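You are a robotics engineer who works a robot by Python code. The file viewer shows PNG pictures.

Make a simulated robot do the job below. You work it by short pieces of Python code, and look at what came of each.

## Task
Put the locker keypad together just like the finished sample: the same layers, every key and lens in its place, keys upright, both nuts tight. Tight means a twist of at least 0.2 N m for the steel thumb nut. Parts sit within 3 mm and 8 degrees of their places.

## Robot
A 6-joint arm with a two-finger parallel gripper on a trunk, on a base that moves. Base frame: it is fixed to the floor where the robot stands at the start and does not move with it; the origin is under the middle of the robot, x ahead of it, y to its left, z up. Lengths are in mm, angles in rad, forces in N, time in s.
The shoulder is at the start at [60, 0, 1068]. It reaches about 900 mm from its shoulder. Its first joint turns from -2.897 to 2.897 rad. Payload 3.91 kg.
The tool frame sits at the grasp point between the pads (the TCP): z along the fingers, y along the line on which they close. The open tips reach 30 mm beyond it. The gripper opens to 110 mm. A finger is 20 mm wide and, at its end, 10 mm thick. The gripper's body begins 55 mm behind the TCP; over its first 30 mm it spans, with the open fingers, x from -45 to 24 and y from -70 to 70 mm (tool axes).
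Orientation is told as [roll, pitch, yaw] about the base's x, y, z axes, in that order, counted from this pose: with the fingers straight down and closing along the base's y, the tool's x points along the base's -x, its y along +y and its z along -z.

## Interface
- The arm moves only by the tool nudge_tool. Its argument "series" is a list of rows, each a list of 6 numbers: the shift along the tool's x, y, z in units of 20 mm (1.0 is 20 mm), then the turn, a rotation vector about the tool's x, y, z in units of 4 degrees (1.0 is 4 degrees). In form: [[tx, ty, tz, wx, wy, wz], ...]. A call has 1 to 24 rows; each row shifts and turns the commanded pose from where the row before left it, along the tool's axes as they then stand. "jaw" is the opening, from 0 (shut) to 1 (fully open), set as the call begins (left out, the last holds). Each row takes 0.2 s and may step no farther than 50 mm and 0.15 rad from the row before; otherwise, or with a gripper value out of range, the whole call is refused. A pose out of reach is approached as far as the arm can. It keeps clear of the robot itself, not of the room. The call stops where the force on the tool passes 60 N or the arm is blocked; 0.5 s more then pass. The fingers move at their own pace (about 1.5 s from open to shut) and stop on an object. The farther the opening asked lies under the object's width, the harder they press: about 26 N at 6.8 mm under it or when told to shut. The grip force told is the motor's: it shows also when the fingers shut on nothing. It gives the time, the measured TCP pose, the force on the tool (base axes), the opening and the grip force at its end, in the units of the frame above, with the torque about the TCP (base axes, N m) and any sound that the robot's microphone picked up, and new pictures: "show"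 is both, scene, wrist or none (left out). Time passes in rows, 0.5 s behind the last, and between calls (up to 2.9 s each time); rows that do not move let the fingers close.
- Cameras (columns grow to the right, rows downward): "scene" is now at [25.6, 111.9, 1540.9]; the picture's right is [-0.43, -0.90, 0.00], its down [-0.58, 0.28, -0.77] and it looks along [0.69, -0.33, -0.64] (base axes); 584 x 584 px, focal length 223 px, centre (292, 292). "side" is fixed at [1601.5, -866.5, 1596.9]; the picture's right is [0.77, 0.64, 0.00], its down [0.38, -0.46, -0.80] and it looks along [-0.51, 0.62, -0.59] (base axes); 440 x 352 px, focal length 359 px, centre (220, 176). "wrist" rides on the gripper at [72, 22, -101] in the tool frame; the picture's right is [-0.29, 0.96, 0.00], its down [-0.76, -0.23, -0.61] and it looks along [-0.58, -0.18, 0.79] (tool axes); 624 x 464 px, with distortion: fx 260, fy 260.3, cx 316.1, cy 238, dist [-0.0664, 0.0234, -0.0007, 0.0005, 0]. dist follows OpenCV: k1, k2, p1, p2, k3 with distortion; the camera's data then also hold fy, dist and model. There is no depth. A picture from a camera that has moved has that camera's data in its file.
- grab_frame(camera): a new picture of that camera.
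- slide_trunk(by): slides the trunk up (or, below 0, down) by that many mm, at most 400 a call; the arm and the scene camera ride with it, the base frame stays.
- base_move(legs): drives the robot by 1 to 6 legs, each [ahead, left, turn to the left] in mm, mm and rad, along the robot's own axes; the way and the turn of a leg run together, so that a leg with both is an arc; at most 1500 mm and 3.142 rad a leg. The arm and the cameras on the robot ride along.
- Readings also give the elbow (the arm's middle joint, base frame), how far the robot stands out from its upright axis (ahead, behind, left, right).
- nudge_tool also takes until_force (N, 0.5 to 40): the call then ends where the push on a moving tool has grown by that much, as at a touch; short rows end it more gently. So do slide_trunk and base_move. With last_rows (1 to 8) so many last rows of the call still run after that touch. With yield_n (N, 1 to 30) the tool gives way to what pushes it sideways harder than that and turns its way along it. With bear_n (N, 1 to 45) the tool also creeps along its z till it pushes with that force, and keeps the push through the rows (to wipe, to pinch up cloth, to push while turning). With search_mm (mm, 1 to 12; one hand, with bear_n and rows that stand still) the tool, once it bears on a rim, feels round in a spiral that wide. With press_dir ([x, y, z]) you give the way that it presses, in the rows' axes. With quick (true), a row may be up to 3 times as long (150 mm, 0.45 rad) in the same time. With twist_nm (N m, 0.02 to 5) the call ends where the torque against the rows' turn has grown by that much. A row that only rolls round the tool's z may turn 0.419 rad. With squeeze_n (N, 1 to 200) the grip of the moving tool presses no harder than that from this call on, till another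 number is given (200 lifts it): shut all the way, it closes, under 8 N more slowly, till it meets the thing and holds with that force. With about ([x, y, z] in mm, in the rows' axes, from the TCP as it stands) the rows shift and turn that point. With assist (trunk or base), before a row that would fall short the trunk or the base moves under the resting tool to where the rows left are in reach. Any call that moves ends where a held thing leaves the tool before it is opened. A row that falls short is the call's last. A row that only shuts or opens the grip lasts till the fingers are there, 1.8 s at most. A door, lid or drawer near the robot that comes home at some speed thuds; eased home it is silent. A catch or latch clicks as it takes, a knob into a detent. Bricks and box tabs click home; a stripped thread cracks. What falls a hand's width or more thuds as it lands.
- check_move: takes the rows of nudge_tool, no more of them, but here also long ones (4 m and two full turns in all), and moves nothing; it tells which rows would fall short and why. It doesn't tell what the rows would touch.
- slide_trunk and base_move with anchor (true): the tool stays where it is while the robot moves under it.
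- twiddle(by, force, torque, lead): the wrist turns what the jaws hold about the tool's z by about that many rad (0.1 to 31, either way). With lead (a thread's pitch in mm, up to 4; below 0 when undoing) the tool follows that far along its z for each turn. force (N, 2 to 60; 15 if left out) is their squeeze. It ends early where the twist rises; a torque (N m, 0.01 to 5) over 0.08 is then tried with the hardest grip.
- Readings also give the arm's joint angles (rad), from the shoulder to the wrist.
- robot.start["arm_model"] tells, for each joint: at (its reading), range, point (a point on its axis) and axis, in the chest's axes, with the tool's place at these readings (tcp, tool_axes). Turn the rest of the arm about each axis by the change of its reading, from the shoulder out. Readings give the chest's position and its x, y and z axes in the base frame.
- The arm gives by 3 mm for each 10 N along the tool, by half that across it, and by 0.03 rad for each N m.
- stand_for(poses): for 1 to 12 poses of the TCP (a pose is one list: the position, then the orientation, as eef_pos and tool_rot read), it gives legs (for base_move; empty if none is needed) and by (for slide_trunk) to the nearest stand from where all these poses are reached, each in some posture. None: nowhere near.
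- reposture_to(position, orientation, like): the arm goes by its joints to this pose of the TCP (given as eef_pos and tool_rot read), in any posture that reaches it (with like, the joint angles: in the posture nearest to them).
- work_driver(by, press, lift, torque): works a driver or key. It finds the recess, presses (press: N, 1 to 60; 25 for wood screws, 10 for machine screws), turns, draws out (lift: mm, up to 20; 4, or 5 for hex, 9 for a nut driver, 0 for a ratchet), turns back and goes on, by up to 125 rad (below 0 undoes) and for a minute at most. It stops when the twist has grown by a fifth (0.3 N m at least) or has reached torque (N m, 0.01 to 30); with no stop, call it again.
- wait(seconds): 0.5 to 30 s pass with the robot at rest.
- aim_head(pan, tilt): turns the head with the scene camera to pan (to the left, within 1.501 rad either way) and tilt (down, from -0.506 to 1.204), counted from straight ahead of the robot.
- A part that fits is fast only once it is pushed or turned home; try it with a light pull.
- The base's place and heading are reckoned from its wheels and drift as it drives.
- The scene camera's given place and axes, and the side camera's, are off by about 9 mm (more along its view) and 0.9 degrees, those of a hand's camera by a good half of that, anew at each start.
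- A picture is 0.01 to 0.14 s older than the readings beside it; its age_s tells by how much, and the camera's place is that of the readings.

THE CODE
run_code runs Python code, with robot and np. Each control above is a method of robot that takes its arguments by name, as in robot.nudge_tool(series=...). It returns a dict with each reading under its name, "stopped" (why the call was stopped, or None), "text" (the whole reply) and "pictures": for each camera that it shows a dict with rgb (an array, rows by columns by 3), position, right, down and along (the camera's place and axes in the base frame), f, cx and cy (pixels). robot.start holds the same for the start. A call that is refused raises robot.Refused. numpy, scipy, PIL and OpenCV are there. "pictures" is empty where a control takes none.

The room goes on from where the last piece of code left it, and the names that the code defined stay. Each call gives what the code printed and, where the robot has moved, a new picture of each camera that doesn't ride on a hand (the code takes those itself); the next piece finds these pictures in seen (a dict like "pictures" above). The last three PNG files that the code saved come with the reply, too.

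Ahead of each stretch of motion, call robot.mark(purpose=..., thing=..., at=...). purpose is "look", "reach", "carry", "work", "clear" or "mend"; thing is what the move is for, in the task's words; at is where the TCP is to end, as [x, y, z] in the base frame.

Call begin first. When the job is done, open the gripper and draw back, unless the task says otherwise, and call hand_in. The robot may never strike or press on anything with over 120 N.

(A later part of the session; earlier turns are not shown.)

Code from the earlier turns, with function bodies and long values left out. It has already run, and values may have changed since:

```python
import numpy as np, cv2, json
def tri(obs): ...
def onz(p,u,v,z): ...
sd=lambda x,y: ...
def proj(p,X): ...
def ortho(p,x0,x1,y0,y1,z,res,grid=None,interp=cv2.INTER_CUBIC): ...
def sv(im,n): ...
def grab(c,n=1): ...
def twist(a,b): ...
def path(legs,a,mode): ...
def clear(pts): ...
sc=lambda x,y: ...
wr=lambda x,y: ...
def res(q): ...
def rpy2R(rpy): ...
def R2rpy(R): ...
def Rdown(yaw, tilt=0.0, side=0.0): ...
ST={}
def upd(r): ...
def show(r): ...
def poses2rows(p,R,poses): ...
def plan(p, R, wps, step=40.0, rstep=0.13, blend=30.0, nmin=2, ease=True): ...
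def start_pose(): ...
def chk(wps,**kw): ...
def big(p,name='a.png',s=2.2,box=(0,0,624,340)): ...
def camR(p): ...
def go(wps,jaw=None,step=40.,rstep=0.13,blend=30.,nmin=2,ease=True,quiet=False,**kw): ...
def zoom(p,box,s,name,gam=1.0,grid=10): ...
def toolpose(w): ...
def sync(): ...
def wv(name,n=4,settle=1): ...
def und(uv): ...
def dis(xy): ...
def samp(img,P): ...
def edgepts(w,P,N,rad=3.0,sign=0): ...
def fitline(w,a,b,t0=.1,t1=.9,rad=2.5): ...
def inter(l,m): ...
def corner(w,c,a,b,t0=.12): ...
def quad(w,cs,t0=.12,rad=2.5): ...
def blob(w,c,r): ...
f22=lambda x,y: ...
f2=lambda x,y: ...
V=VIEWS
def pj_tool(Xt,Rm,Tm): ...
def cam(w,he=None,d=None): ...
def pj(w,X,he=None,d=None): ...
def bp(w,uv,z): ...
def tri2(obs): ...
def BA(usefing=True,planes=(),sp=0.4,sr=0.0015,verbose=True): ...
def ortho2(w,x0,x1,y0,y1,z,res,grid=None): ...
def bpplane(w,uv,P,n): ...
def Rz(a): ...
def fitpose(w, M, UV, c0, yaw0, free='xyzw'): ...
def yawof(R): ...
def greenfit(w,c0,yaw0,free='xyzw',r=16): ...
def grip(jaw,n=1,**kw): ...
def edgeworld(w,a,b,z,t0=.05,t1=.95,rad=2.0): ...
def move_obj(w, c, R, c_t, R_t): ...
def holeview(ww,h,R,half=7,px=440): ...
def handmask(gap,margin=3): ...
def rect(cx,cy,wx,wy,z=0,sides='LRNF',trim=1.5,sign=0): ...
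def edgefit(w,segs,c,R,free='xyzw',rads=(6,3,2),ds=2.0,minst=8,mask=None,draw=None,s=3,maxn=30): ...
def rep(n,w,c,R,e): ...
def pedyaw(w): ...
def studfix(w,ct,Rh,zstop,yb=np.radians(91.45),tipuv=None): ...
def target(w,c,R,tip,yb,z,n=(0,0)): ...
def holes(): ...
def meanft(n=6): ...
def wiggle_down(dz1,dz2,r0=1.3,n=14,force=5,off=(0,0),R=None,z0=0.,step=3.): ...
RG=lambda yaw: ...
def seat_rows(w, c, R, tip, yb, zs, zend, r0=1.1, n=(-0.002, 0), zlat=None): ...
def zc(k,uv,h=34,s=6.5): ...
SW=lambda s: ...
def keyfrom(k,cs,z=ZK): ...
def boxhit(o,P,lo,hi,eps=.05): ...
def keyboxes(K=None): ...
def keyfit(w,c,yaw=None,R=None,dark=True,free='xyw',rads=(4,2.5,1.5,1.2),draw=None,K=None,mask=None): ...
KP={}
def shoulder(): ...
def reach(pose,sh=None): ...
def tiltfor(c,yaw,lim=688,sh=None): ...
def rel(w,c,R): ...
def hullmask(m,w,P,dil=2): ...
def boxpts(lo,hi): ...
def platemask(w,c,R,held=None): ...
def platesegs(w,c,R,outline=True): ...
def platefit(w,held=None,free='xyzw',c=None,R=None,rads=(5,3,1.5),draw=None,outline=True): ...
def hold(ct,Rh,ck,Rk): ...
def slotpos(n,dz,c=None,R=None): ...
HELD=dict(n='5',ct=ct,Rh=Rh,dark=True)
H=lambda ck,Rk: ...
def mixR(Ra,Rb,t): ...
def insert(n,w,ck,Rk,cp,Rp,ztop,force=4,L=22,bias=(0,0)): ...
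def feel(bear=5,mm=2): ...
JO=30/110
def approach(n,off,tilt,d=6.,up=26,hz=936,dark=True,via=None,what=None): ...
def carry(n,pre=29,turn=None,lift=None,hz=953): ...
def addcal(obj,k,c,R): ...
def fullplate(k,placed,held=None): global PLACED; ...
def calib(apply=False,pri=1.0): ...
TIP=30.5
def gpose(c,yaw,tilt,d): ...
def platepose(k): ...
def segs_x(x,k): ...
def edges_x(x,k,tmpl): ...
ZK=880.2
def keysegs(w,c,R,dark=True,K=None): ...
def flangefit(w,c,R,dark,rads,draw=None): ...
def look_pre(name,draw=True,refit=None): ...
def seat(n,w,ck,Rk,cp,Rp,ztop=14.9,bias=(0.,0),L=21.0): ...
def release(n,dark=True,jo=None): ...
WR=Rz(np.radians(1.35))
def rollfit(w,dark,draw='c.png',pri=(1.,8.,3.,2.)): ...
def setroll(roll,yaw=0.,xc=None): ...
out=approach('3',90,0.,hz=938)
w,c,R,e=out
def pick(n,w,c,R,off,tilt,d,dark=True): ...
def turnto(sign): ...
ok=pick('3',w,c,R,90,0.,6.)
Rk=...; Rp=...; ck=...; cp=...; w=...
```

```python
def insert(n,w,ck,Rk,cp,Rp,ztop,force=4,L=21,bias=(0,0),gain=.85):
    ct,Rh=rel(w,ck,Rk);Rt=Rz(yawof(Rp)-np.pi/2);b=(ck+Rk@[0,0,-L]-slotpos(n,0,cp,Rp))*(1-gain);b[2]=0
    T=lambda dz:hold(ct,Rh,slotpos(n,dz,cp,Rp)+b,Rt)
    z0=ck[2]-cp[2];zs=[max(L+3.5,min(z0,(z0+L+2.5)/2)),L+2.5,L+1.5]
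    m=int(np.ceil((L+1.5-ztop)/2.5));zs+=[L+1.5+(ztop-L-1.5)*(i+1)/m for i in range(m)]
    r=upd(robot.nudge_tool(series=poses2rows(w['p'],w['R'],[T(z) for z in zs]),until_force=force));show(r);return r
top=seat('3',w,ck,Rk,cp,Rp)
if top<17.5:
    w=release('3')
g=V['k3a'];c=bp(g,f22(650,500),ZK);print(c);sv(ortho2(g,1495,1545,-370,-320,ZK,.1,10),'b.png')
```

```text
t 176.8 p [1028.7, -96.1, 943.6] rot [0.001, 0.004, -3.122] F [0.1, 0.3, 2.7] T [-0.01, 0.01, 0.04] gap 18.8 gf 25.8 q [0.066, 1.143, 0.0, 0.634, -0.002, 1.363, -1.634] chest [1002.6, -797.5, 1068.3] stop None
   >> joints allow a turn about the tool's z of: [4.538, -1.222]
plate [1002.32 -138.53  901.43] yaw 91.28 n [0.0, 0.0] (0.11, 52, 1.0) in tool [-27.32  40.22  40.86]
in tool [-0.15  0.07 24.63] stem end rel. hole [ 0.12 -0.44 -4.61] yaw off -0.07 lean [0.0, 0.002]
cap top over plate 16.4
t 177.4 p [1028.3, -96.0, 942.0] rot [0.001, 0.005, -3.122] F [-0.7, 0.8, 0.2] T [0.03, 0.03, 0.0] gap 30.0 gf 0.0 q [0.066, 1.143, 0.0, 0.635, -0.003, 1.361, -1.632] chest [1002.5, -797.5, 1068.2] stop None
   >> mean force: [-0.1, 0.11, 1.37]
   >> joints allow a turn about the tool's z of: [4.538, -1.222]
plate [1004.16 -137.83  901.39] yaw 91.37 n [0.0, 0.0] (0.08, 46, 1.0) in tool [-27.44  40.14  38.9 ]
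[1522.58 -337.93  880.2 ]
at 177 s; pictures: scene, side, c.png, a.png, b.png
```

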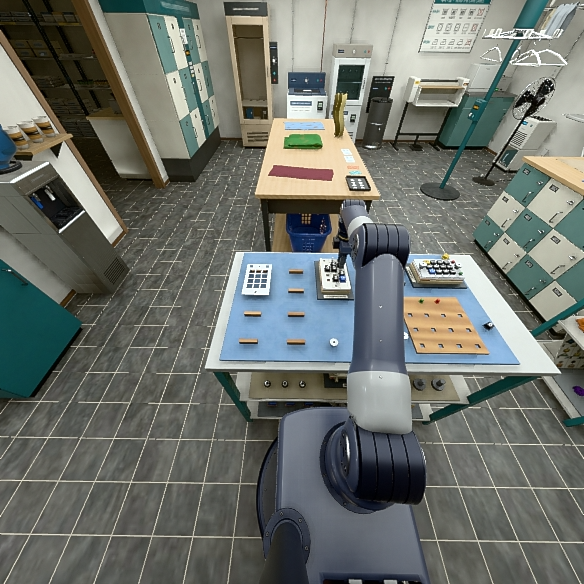

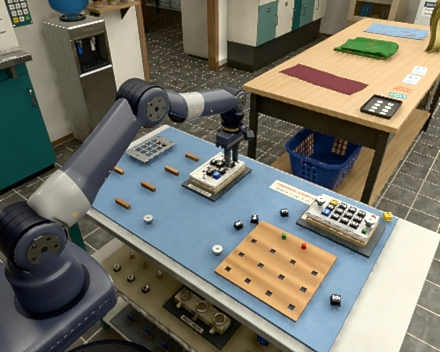

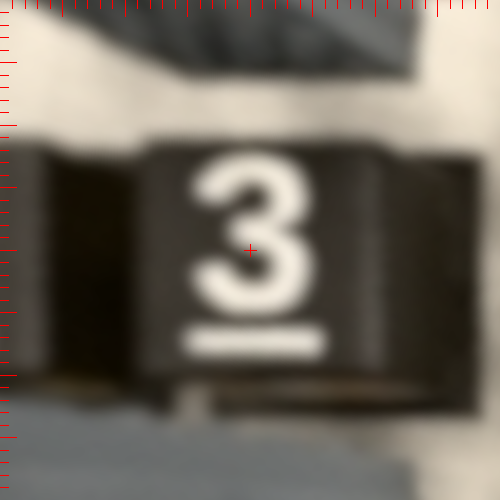

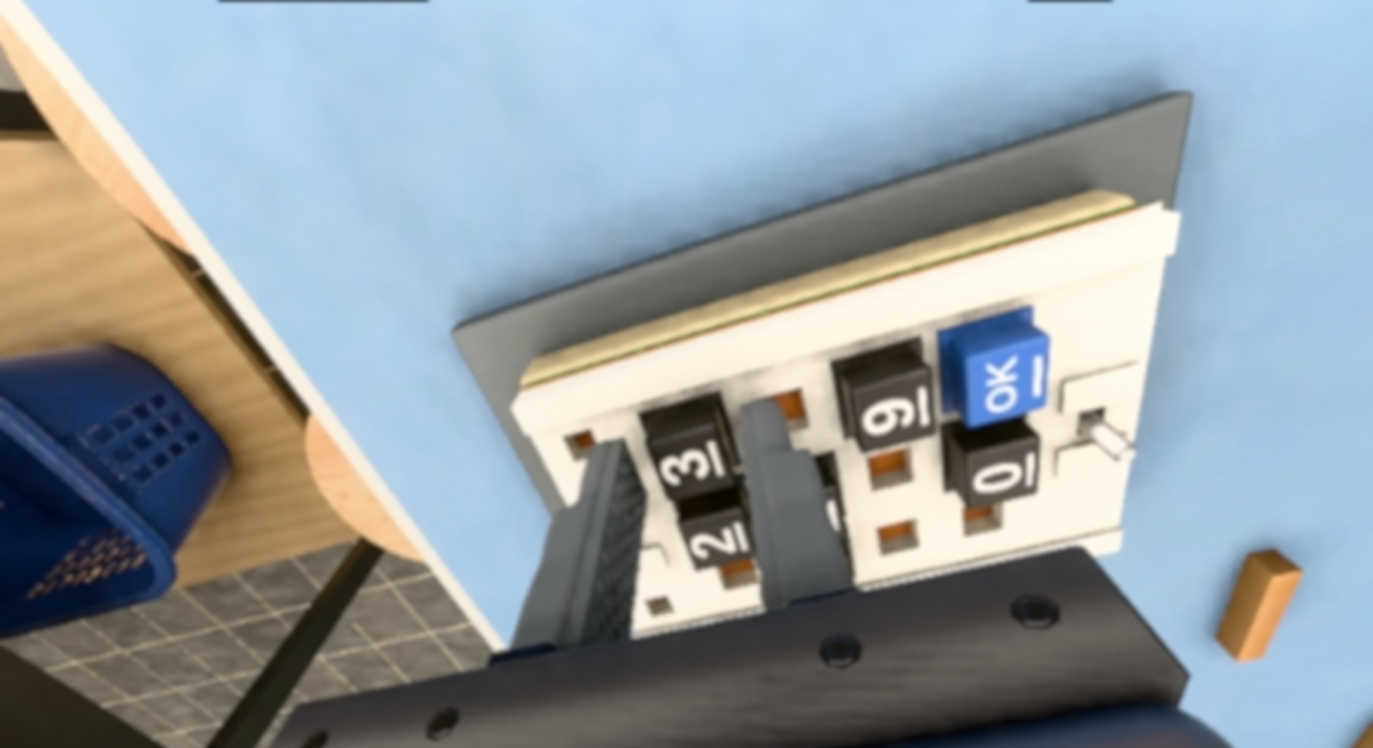

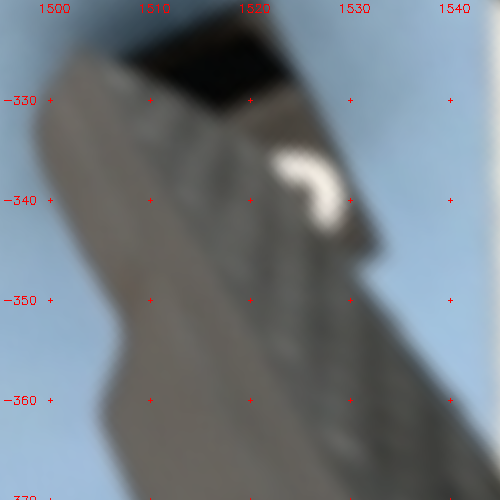

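```python
KP['6']=(np.array([1520.4,-340.5,ZK]),np.radians(27))
out=approach('6',90,0.,d=3.4,hz=938)
w,c,R,e=out;sv(holeview(w,c,R,20,500),'c.png')
```

```text
16 every row is in reach [649, 650, 657]
t 181.6 p [1518.5, -337.0, 932.7] rot [-0.003, -0.003, 2.048] F [0.3, -0.1, 0.0] T [0.0, 0.0, 0.02] gap 30.0 gf 0.0 q [0.937, 1.194, 0.0, 0.56, 0.003, 1.381, -1.389] chest [1003.5, -797.6, 1068.4] stop None
   >> joints allow a turn about the tool's z of: [4.363, -1.571]
   err [-1.9  3.5 -0.6] [ 0.23 -0.07  0.34]
6 [1520.2  -341.46  880.2 ] yaw 26.57 n [0.0, 0.0] (0.09, 59, 1.0) in tool [ 3.53  1.04 53.01]
at 182 s; pictures: scene, side, a.png, b.png, c.png
```

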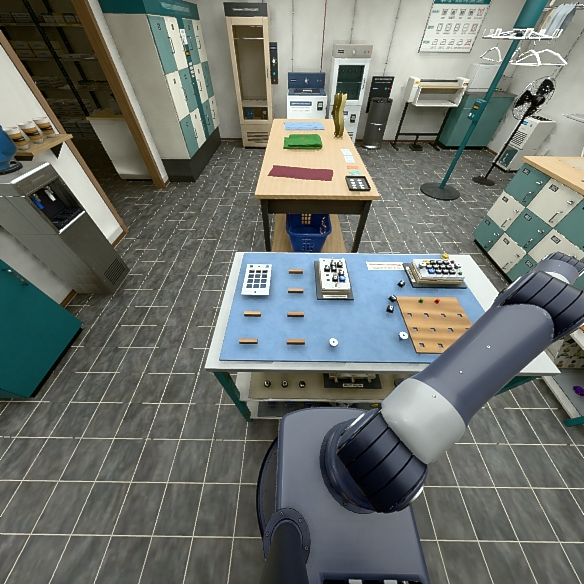

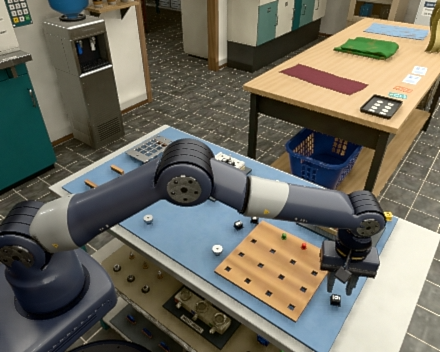

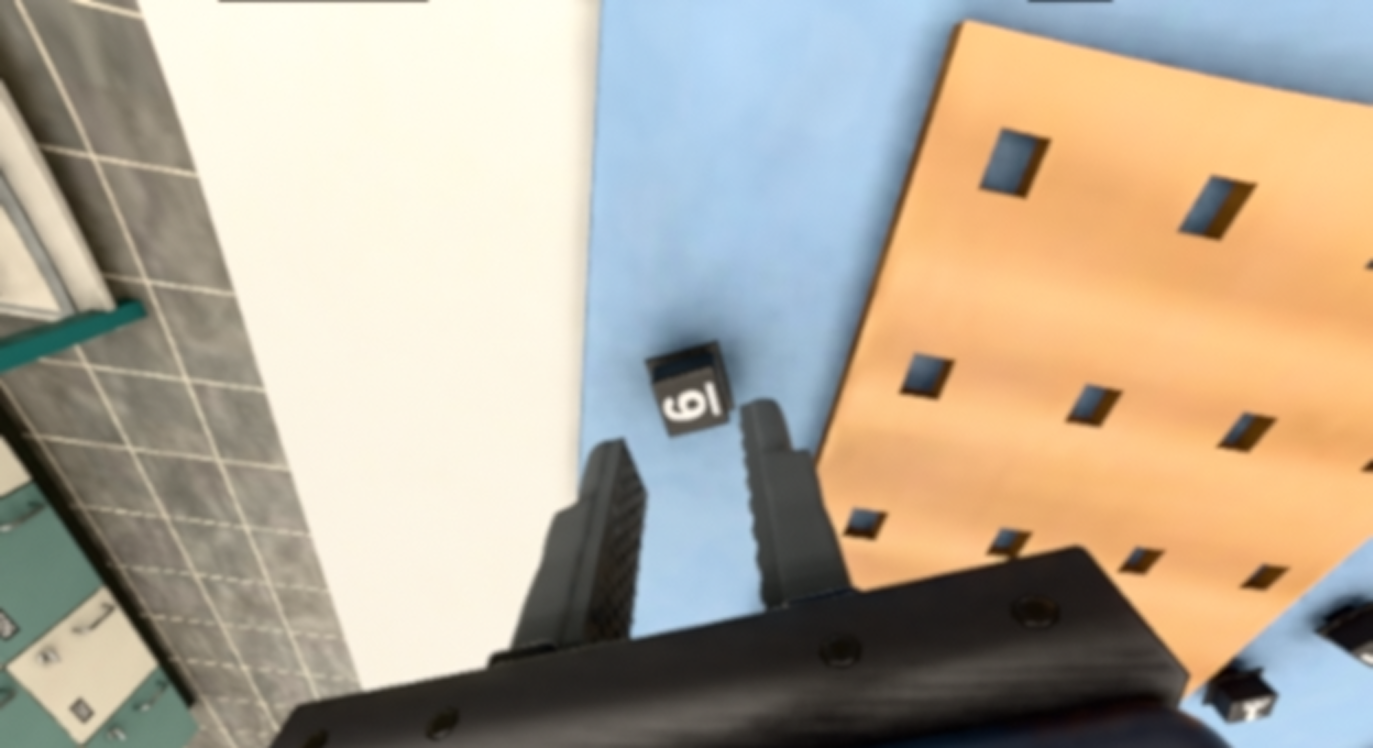

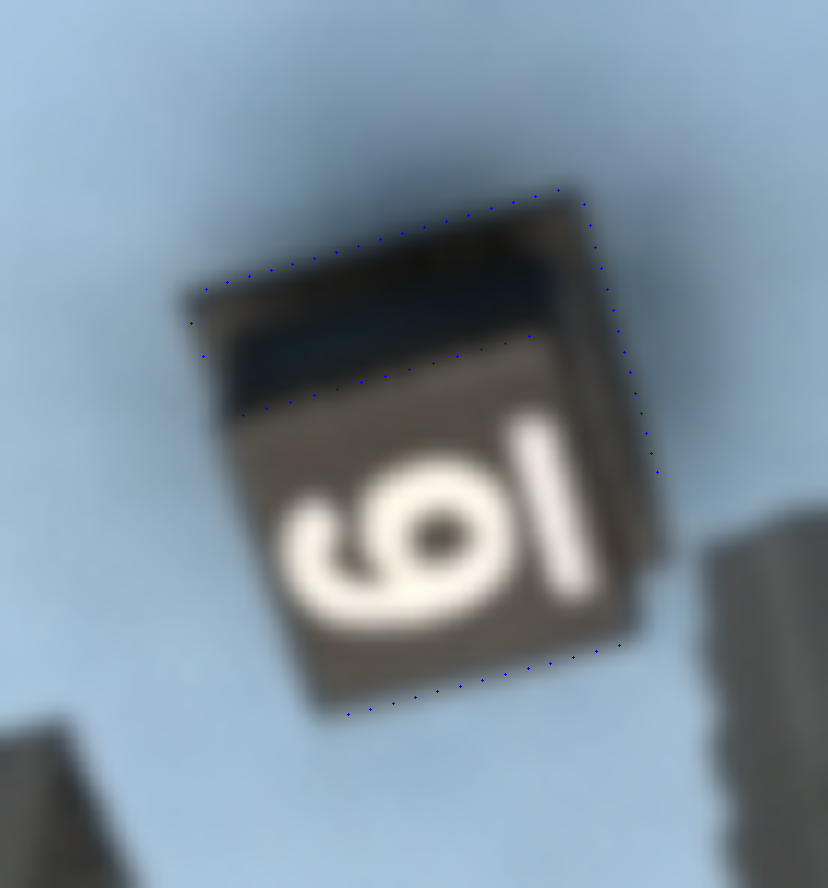

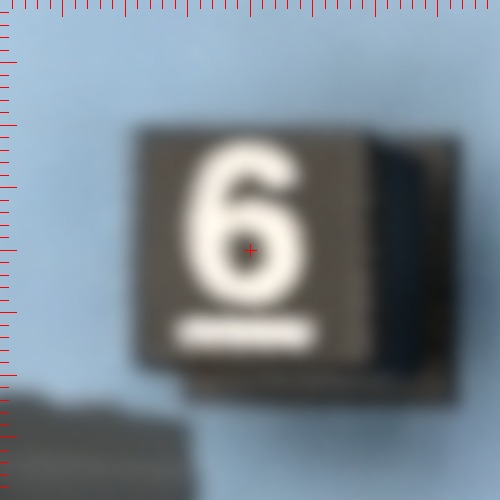

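```python
ok=pick('6',w,c,R,90,0.,3.5);print(ok,HELD['d'],HELD['y'])
if ok and carry('6',hz=953,pre=29):
    w,ck,Rk,cp,Rp,k2=look_pre('k6c');big(w);rollfit(w,True,'c.png')
```

```text
t 183.8 p [1518.4, -342.4, 907.3] rot [0.005, 0.002, 2.031] F [-0.9, -0.4, 0.4] T [-0.03, 0.0, 0.03] gap 19.1 gf 18.8 q [0.941, 1.222, 0.0, 0.585, -0.002, 1.339, -1.375] chest [1003.6, -797.6, 1068.4] stop None
   >> mean force: [-0.17, 0.3, 0.05]
   >> joints allow a turn about the tool's z of: [4.363, -1.571]
z readings [ 0.72  0.   -0.1  -0.62]
held [1520.11 -342.19  880.92] yaw 26.41 n [0.0, 0.0] (0.1, 24, 1.0) in tool [ 0.45 -0.11 27.1 ]
True 3.399811788368787 -0.10578040097170231
17 every row is in reach [655, 594, 622, 624]
t 188.4 p [1027.9, -123.3, 959.9] rot [0.0, -0.002, -3.116] F [-0.4, -0.7, 0.4] T [0.0, -0.01, 0.05] gap 19.0 gf 26.2 q [0.068, 1.033, 0.0, 0.798, 0.002, 1.311, -1.639] chest [1003.1, -797.4, 1068.0] stop None
   >> joints allow a turn about the tool's z of: [4.538, -1.222]
   err [-0.65 -0.72  1.5 ] [0.2  0.28 0.12]
plate [1002.27 -136.76  902.09] yaw 91.31 n [0.0, 0.0] (0.1, 30, 1.0) in tool [-25.8   12.83  57.18]
key refit shift (tool) [-0.25 -0.01  0.  ] (0.07, 22, 0.95)
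in tool [ 0.28 -0.1  27.1 ] stem end rel. hole [-0.97 -0.51  9.06] yaw off -0.01 lean [0.005, -0.005]
shift x 0.34, roll/pitch/yaw [-0.7  -0.09 -2.79] med 0.13 41
at 188 s; pictures: scene, side, b.png, a.png, c.png
```

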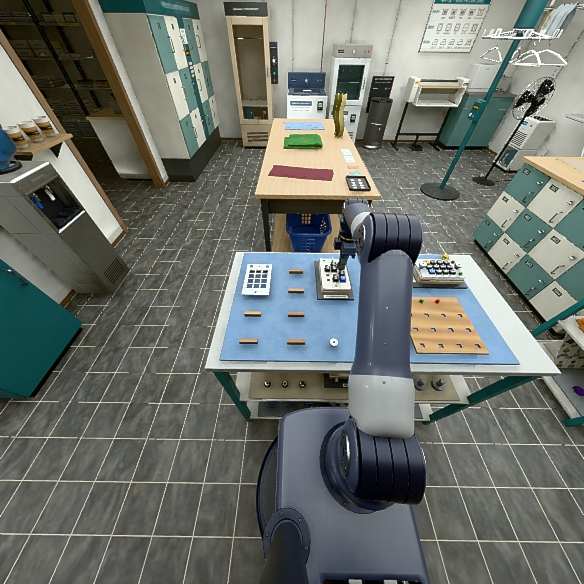

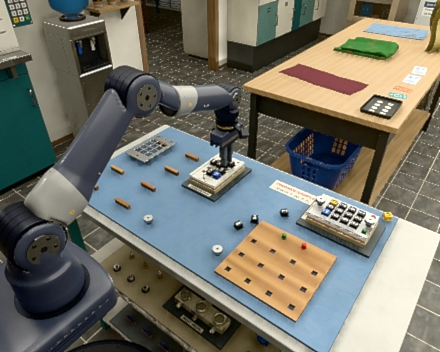

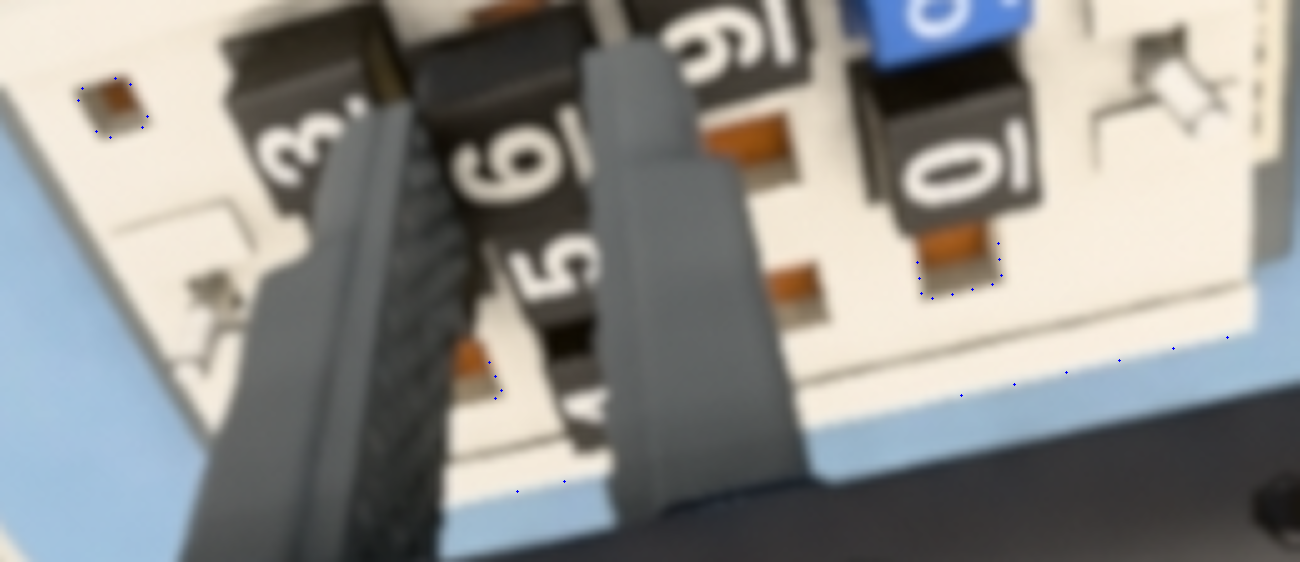

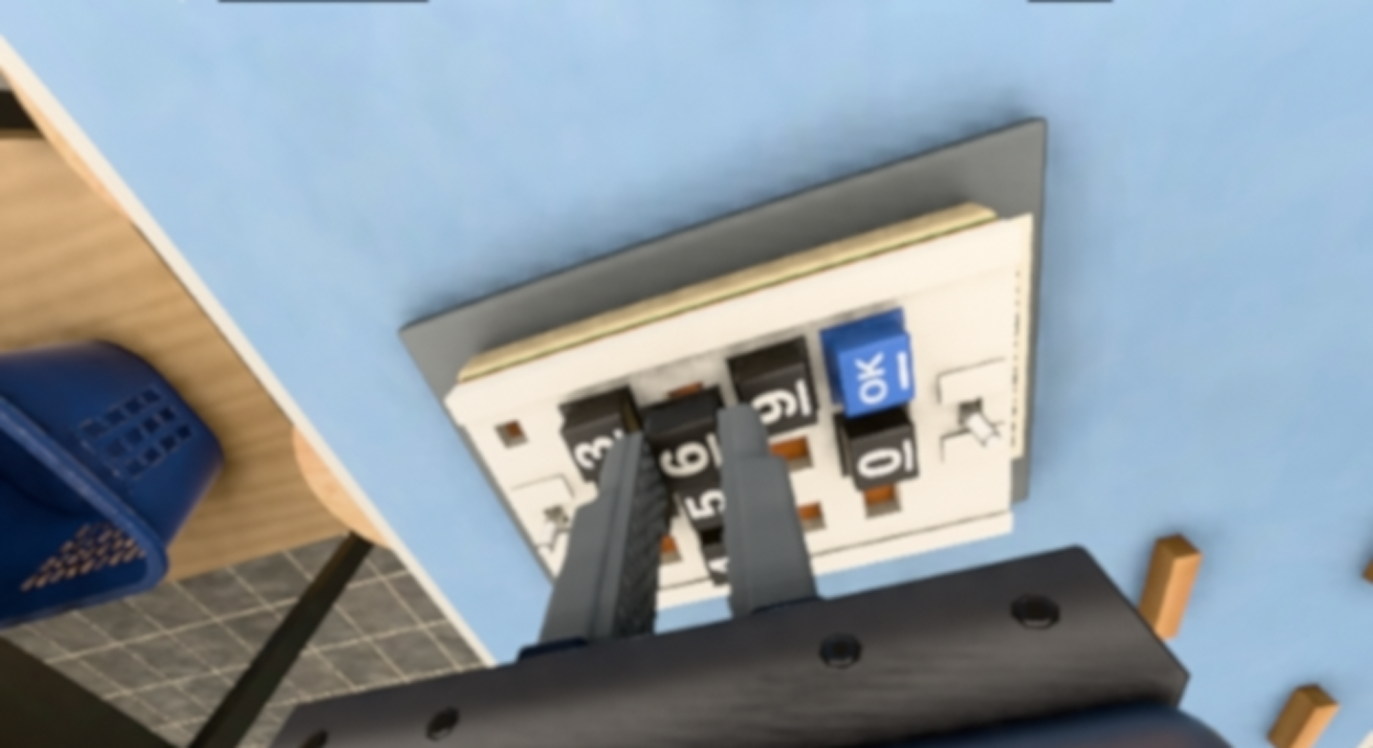

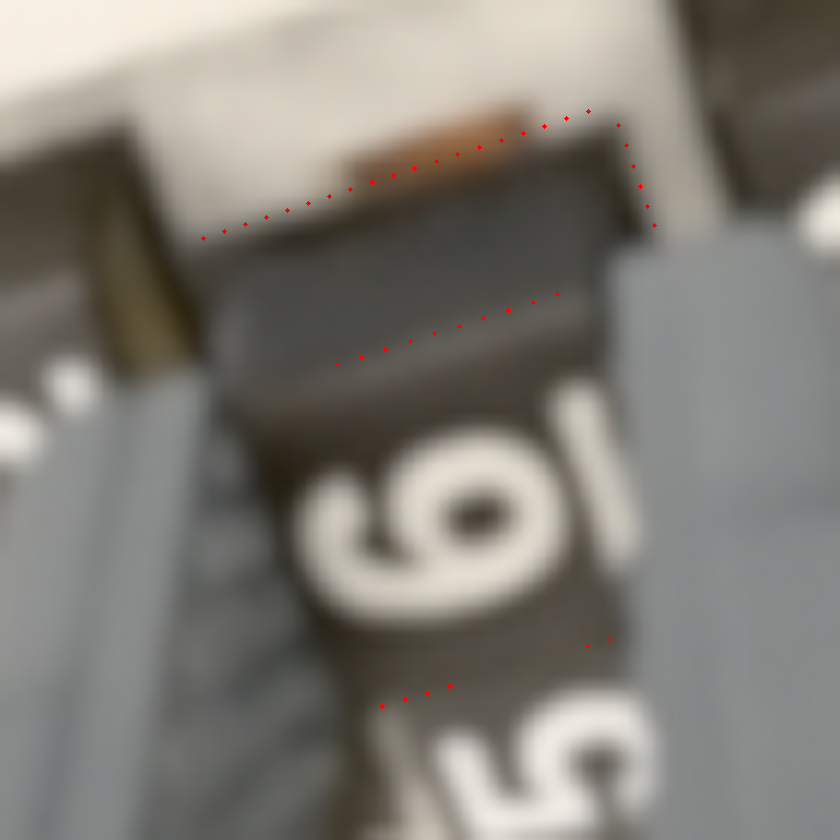

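```python
def seat2(n,w,ck,Rk,cp,Rp,ztop,L=21.):
    r=insert(n,w,ck,Rk,cp,Rp,ztop,L=L)
    w,ck,Rk,cp,Rp,k2=look_pre('k'+n+'d',False);top=ck[2]-cp[2]
    if top>L-1.3:
        robot.mark(purpose='work',thing='key '+n,at=(ST['p']-[0,0,3]).tolist())
        off=-(ck+Rk@[0,0,-L]-slotpos(n,0,cp,Rp))[:2]*.8
        wiggle_down(top-ztop,top-ztop+.01,r0=.9,n=9,force=9,off=off,z0=top-L+.3)
        w,ck,Rk,cp,Rp,k2=look_pre('k'+n+'e',False);top=ck[2]-cp[2]
    print('cap top over plate %.1f'%top);return top
top=seat2('6',w,ck,Rk,cp,Rp,18.2)
if top<19.6:
    w=release('6',jo=26/110)
g=V['k6a'];ims=[]
for uv in (f22(1248,705),f22(1365,650)):
    c=bp(g,uv,ZK);print(c);ims.append(ortho2(g,c[0]-25,c[0]+25,c[1]-25,c[1]+25,ZK,.1,10)[:500,:500])
sv(np.hstack(ims),'b.png')
```

```text
t 189.9 p [1027.4, -122.7, 948.5] rot [0.001, 0.007, -3.118] F [0.0, 0.1, 0.4] T [-0.01, -0.01, 0.0] gap 19.0 gf 25.9 q [0.066, 1.049, 0.0, 0.803, -0.007, 1.288, -1.634] chest [1003.1, -797.4, 1068.0] stop None
   >> joints allow a turn about the tool's z of: [4.538, -1.222]
plate [1003.08 -138.    901.89] yaw 91.32 n [0.0, 0.0] (0.09, 23, 1.0) in tool [-26.69  13.63  45.56]
in tool [ 0.28 -0.1  27.1 ] stem end rel. hole [-0.07  0.3  -2.34] yaw off -0.02 lean [-0.005, -0.003]
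cap top over plate 18.7
t 190.5 p [1027.9, -122.3, 948.7] rot [0.009, 0.008, -3.12] F [0.3, -0.5, 1.3] T [0.07, 0.01, 0.01] gap 26.3 gf 0.1 q [0.066, 1.056, 0.0, 0.789, -0.009, 1.306, -1.634] chest [1003.1, -797.4, 1068.0] stop None
   >> mean force: [0.3, -0.02, 0.4]
   >> joints allow a turn about the tool's z of: [4.538, -1.222]
plate [1004.29 -137.64  902.39] yaw 91.27 n [0.0, 0.0] (0.09, 20, 1.0) in tool [-27.12  13.46  45.97]
[1225.67 -236.34  880.2 ]
[1206.96 -281.55  880.2 ]
at 191 s; pictures: scene, side, c.png, a.png, b.png
```

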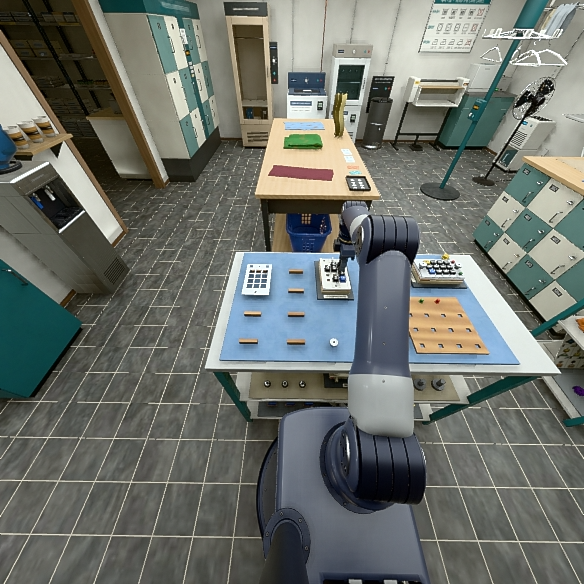

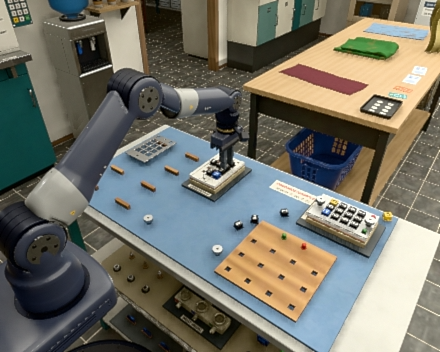

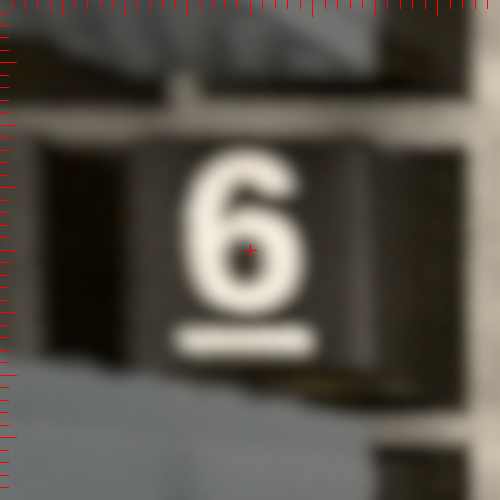

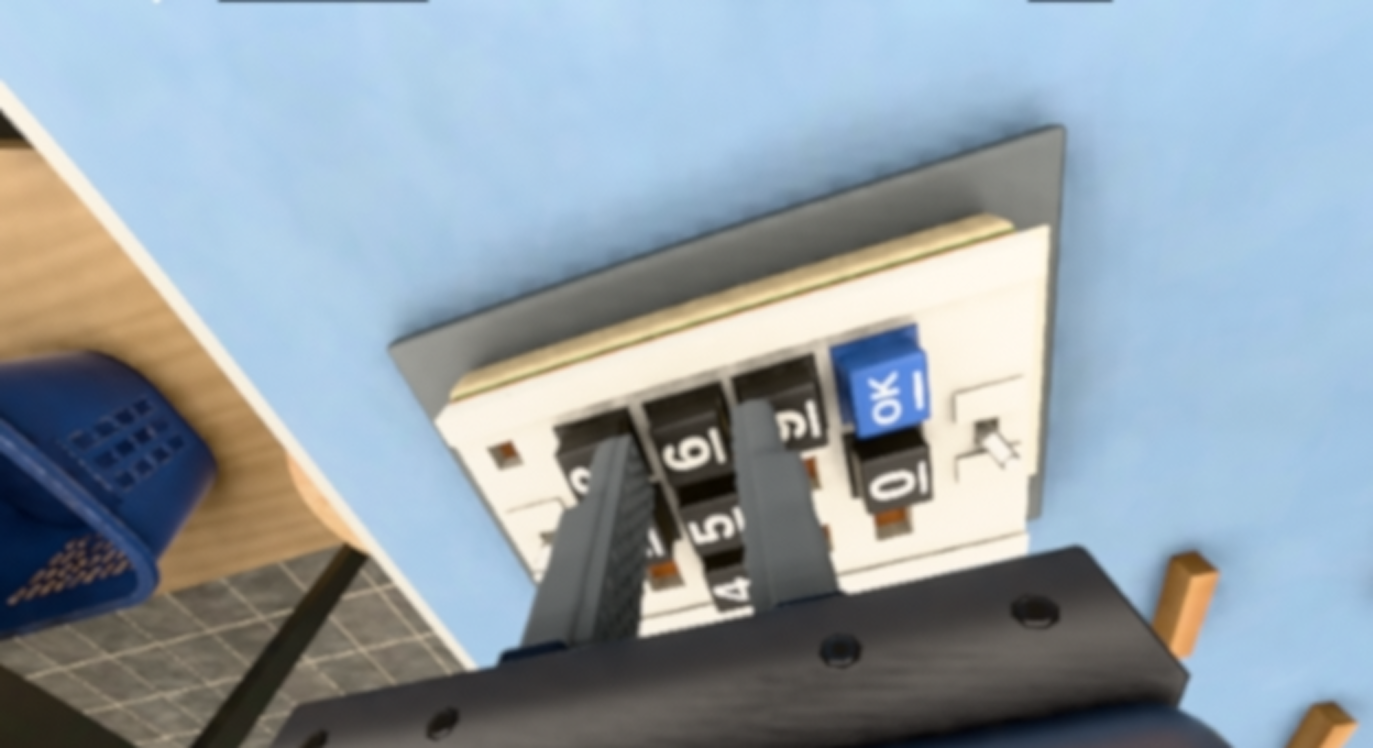

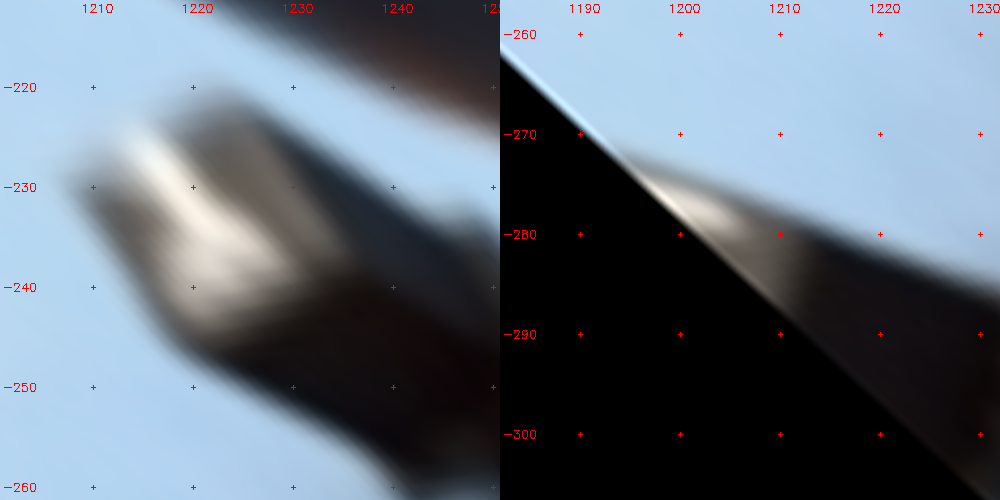

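```python
KP['1']=(np.array([1221.5,-233.5,ZK]),np.radians(122))
out=approach('1',0,0.,d=3.4,hz=938)
w,c,R,e=out
c8=np.array([1201,-286,ZK]);sv(np.hstack([holeview(w,c,R,20,500),holeview(w,c8,np.eye(3),20,500)]),'c.png')
```

```text
10 every row is in reach [626, 561, 554]
t 193.0 p [1218.9, -232.8, 931.6] rot [0.001, -0.003, 2.132] F [0.4, 0.1, -0.2] T [-0.01, -0.01, -0.01] gap 26.3 gf 0.0 q [0.435, 0.894, 0.0, 1.159, 0.005, 1.086, -0.974] chest [1003.6, -797.7, 1068.0] stop None
   >> joints allow a turn about the tool's z of: [3.84, -1.92]
   err [-2.6  0.7 -1.7] [0.12 0.14 0.15]
1 [1221.71 -235.51  880.2 ] yaw 120.48 n [0.0, 0.0] (0.21, 49, 0.8) in tool [ 1.21 -0.44 51.31]
at 193 s; pictures: scene, side, a.png, b.png, c.png
```

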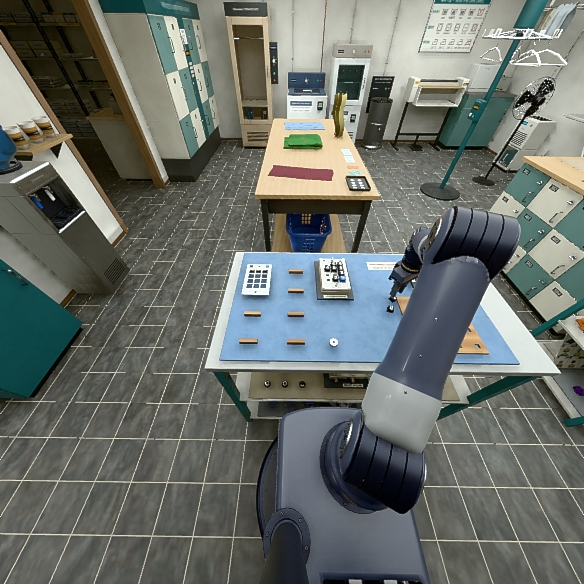

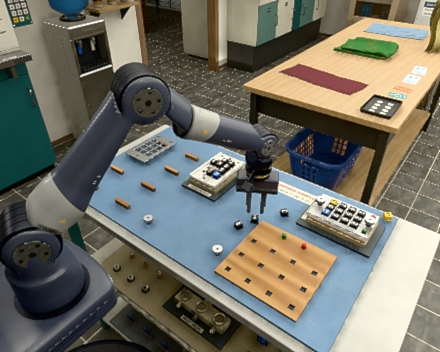

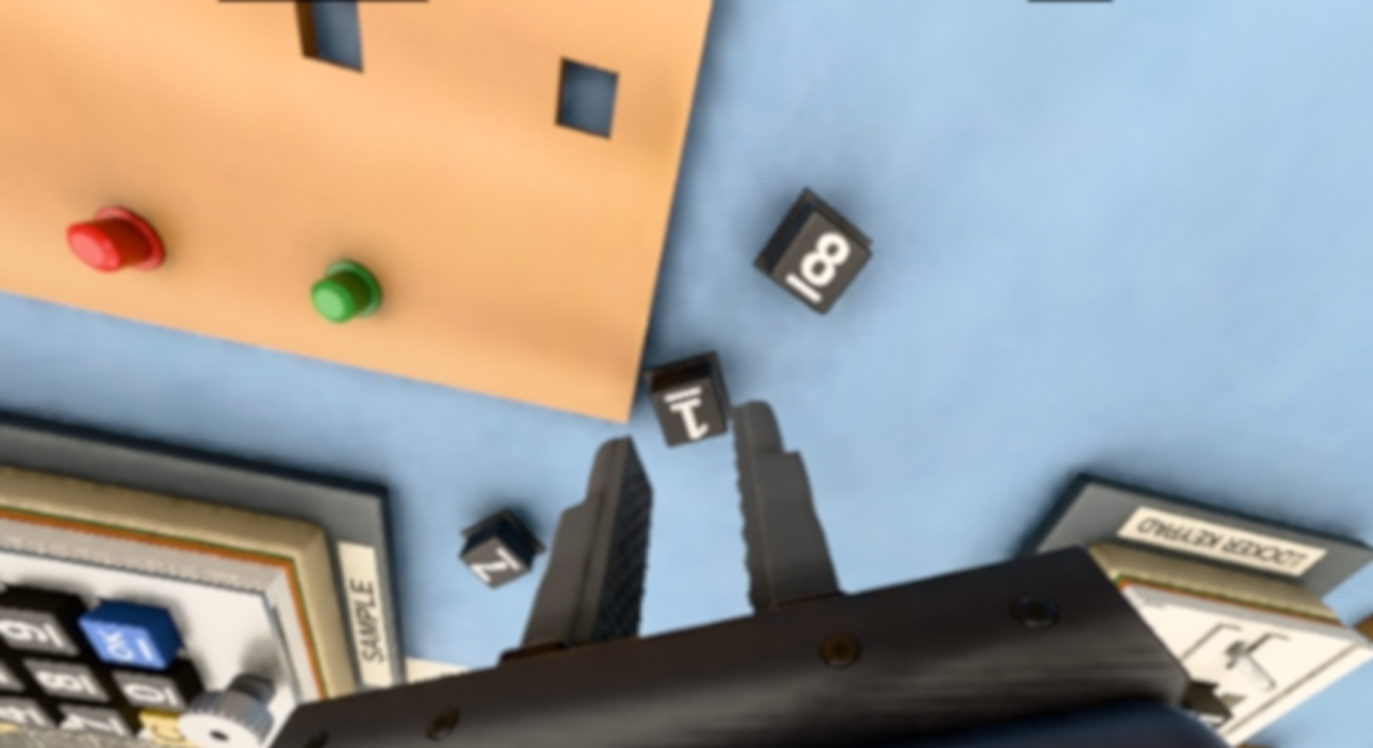

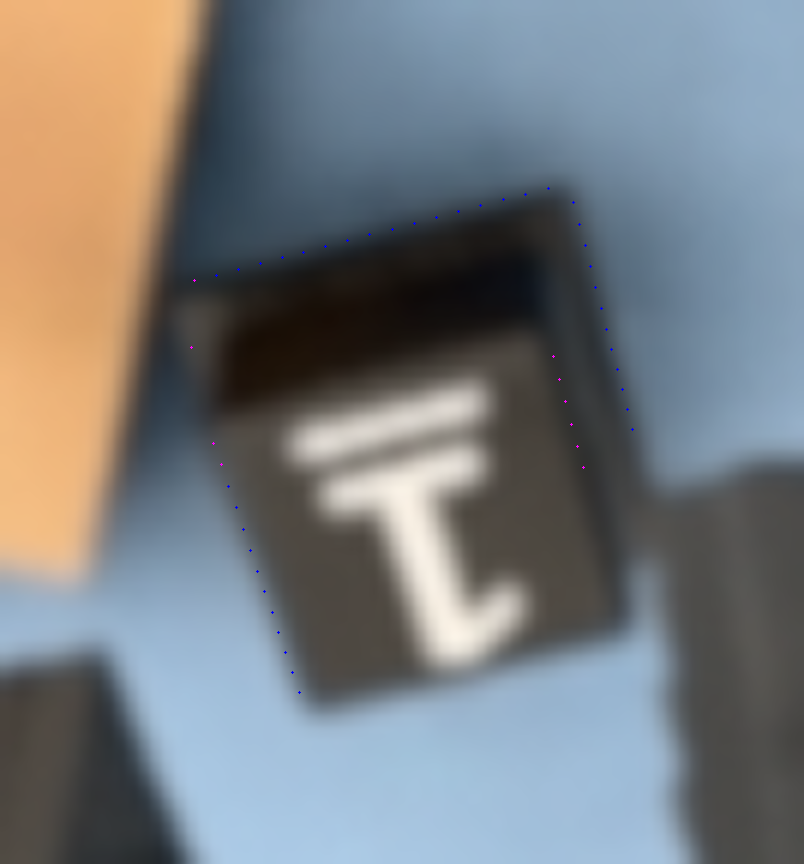

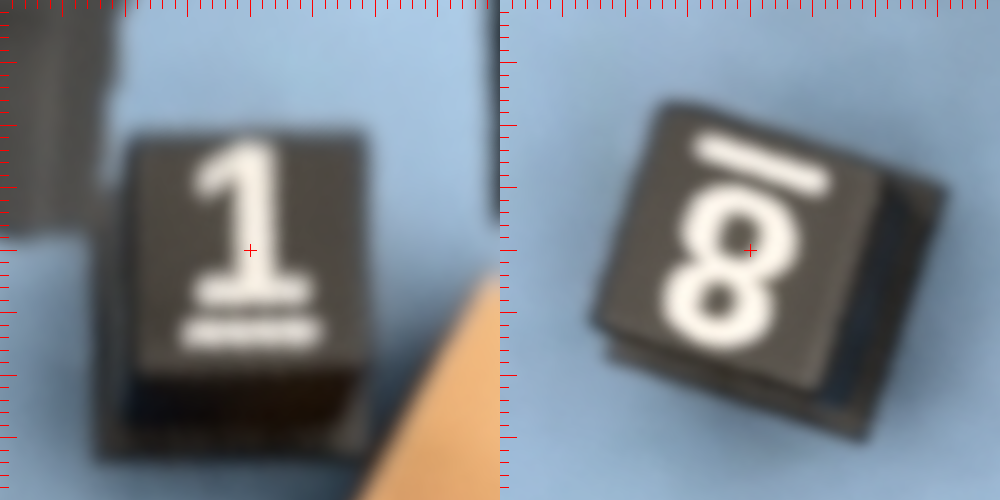

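```python
c8,R8,e8=keyfit(w,[1200,-285.8,ZK],np.radians(251),rads=(3,2,1.5));KP['8']=(c8,yawof(R8));print(c8,np.degrees(yawof(R8)),e8)
ok=pick('1',w,c,R,0,0.,3.5);print(ok,HELD['d'],HELD['y'])
if ok and carry('1',hz=953,pre=30):
    w,ck,Rk,cp,Rp,k2=look_pre('k1c');big(w)
```

```text
[1199.9  -285.97  880.2 ] -107.93924241878803 (0.14, 62, 0.98)
t 194.9 p [1219.8, -233.0, 906.5] rot [0.005, 0.0, 2.101] F [0.6, 0.2, -0.4] T [-0.04, 0.0, 0.02] gap 19.0 gf 18.6 q [0.436, 0.937, 0.0, 1.164, 0.003, 1.044, -0.946] chest [1003.3, -796.6, 1067.6] stop None
   >> mean force: [0.08, -0.26, 0.21]
   >> joints allow a turn about the tool's z of: [3.84, -1.92]
z readings [-1.06 -0.14  0.56  0.64]
held [1222.82 -234.23  879.14] yaw 120.59 n [0.0, 0.0] (0.09, 23, 0.96) in tool [ 0.4  -0.13 26.44]
True 4.060606626168028 -0.13466097989613143
10 every row is in reach [555, 597, 644, 648]
t 197.4 p [972.2, -95.2, 960.5] rot [0.0, -0.005, 1.592] F [0.0, 0.0, 0.7] T [-0.02, -0.01, 0.03] gap 18.8 gf 26.1 q [-0.021, 1.121, 0.0, 0.623, 0.0, 1.393, 0.024] chest [1002.6, -796.5, 1066.7] stop None
   >> joints allow a turn about the tool's z of: [2.967, -2.967]
   err [-2.27  1.24  1.76] [ 0.31 -0.27 -0.14]
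plate [1003.53 -137.6   901.67] yaw 91.26 n [0.0, 0.0] (0.08, 73, 1.0) in tool [ 41.75 -29.36  57.9 ]
key refit shift (tool) [ 0.75  0.3  -0.  ] (0.18, 24, 0.83)
in tool [ 0.92  0.11 26.44] stem end rel. hole [-2.38  0.29 10.6 ] yaw off -0.01 lean [-0.006, -0.004]
at 197 s; pictures: scene, side, b.png, c.png, a.png
```

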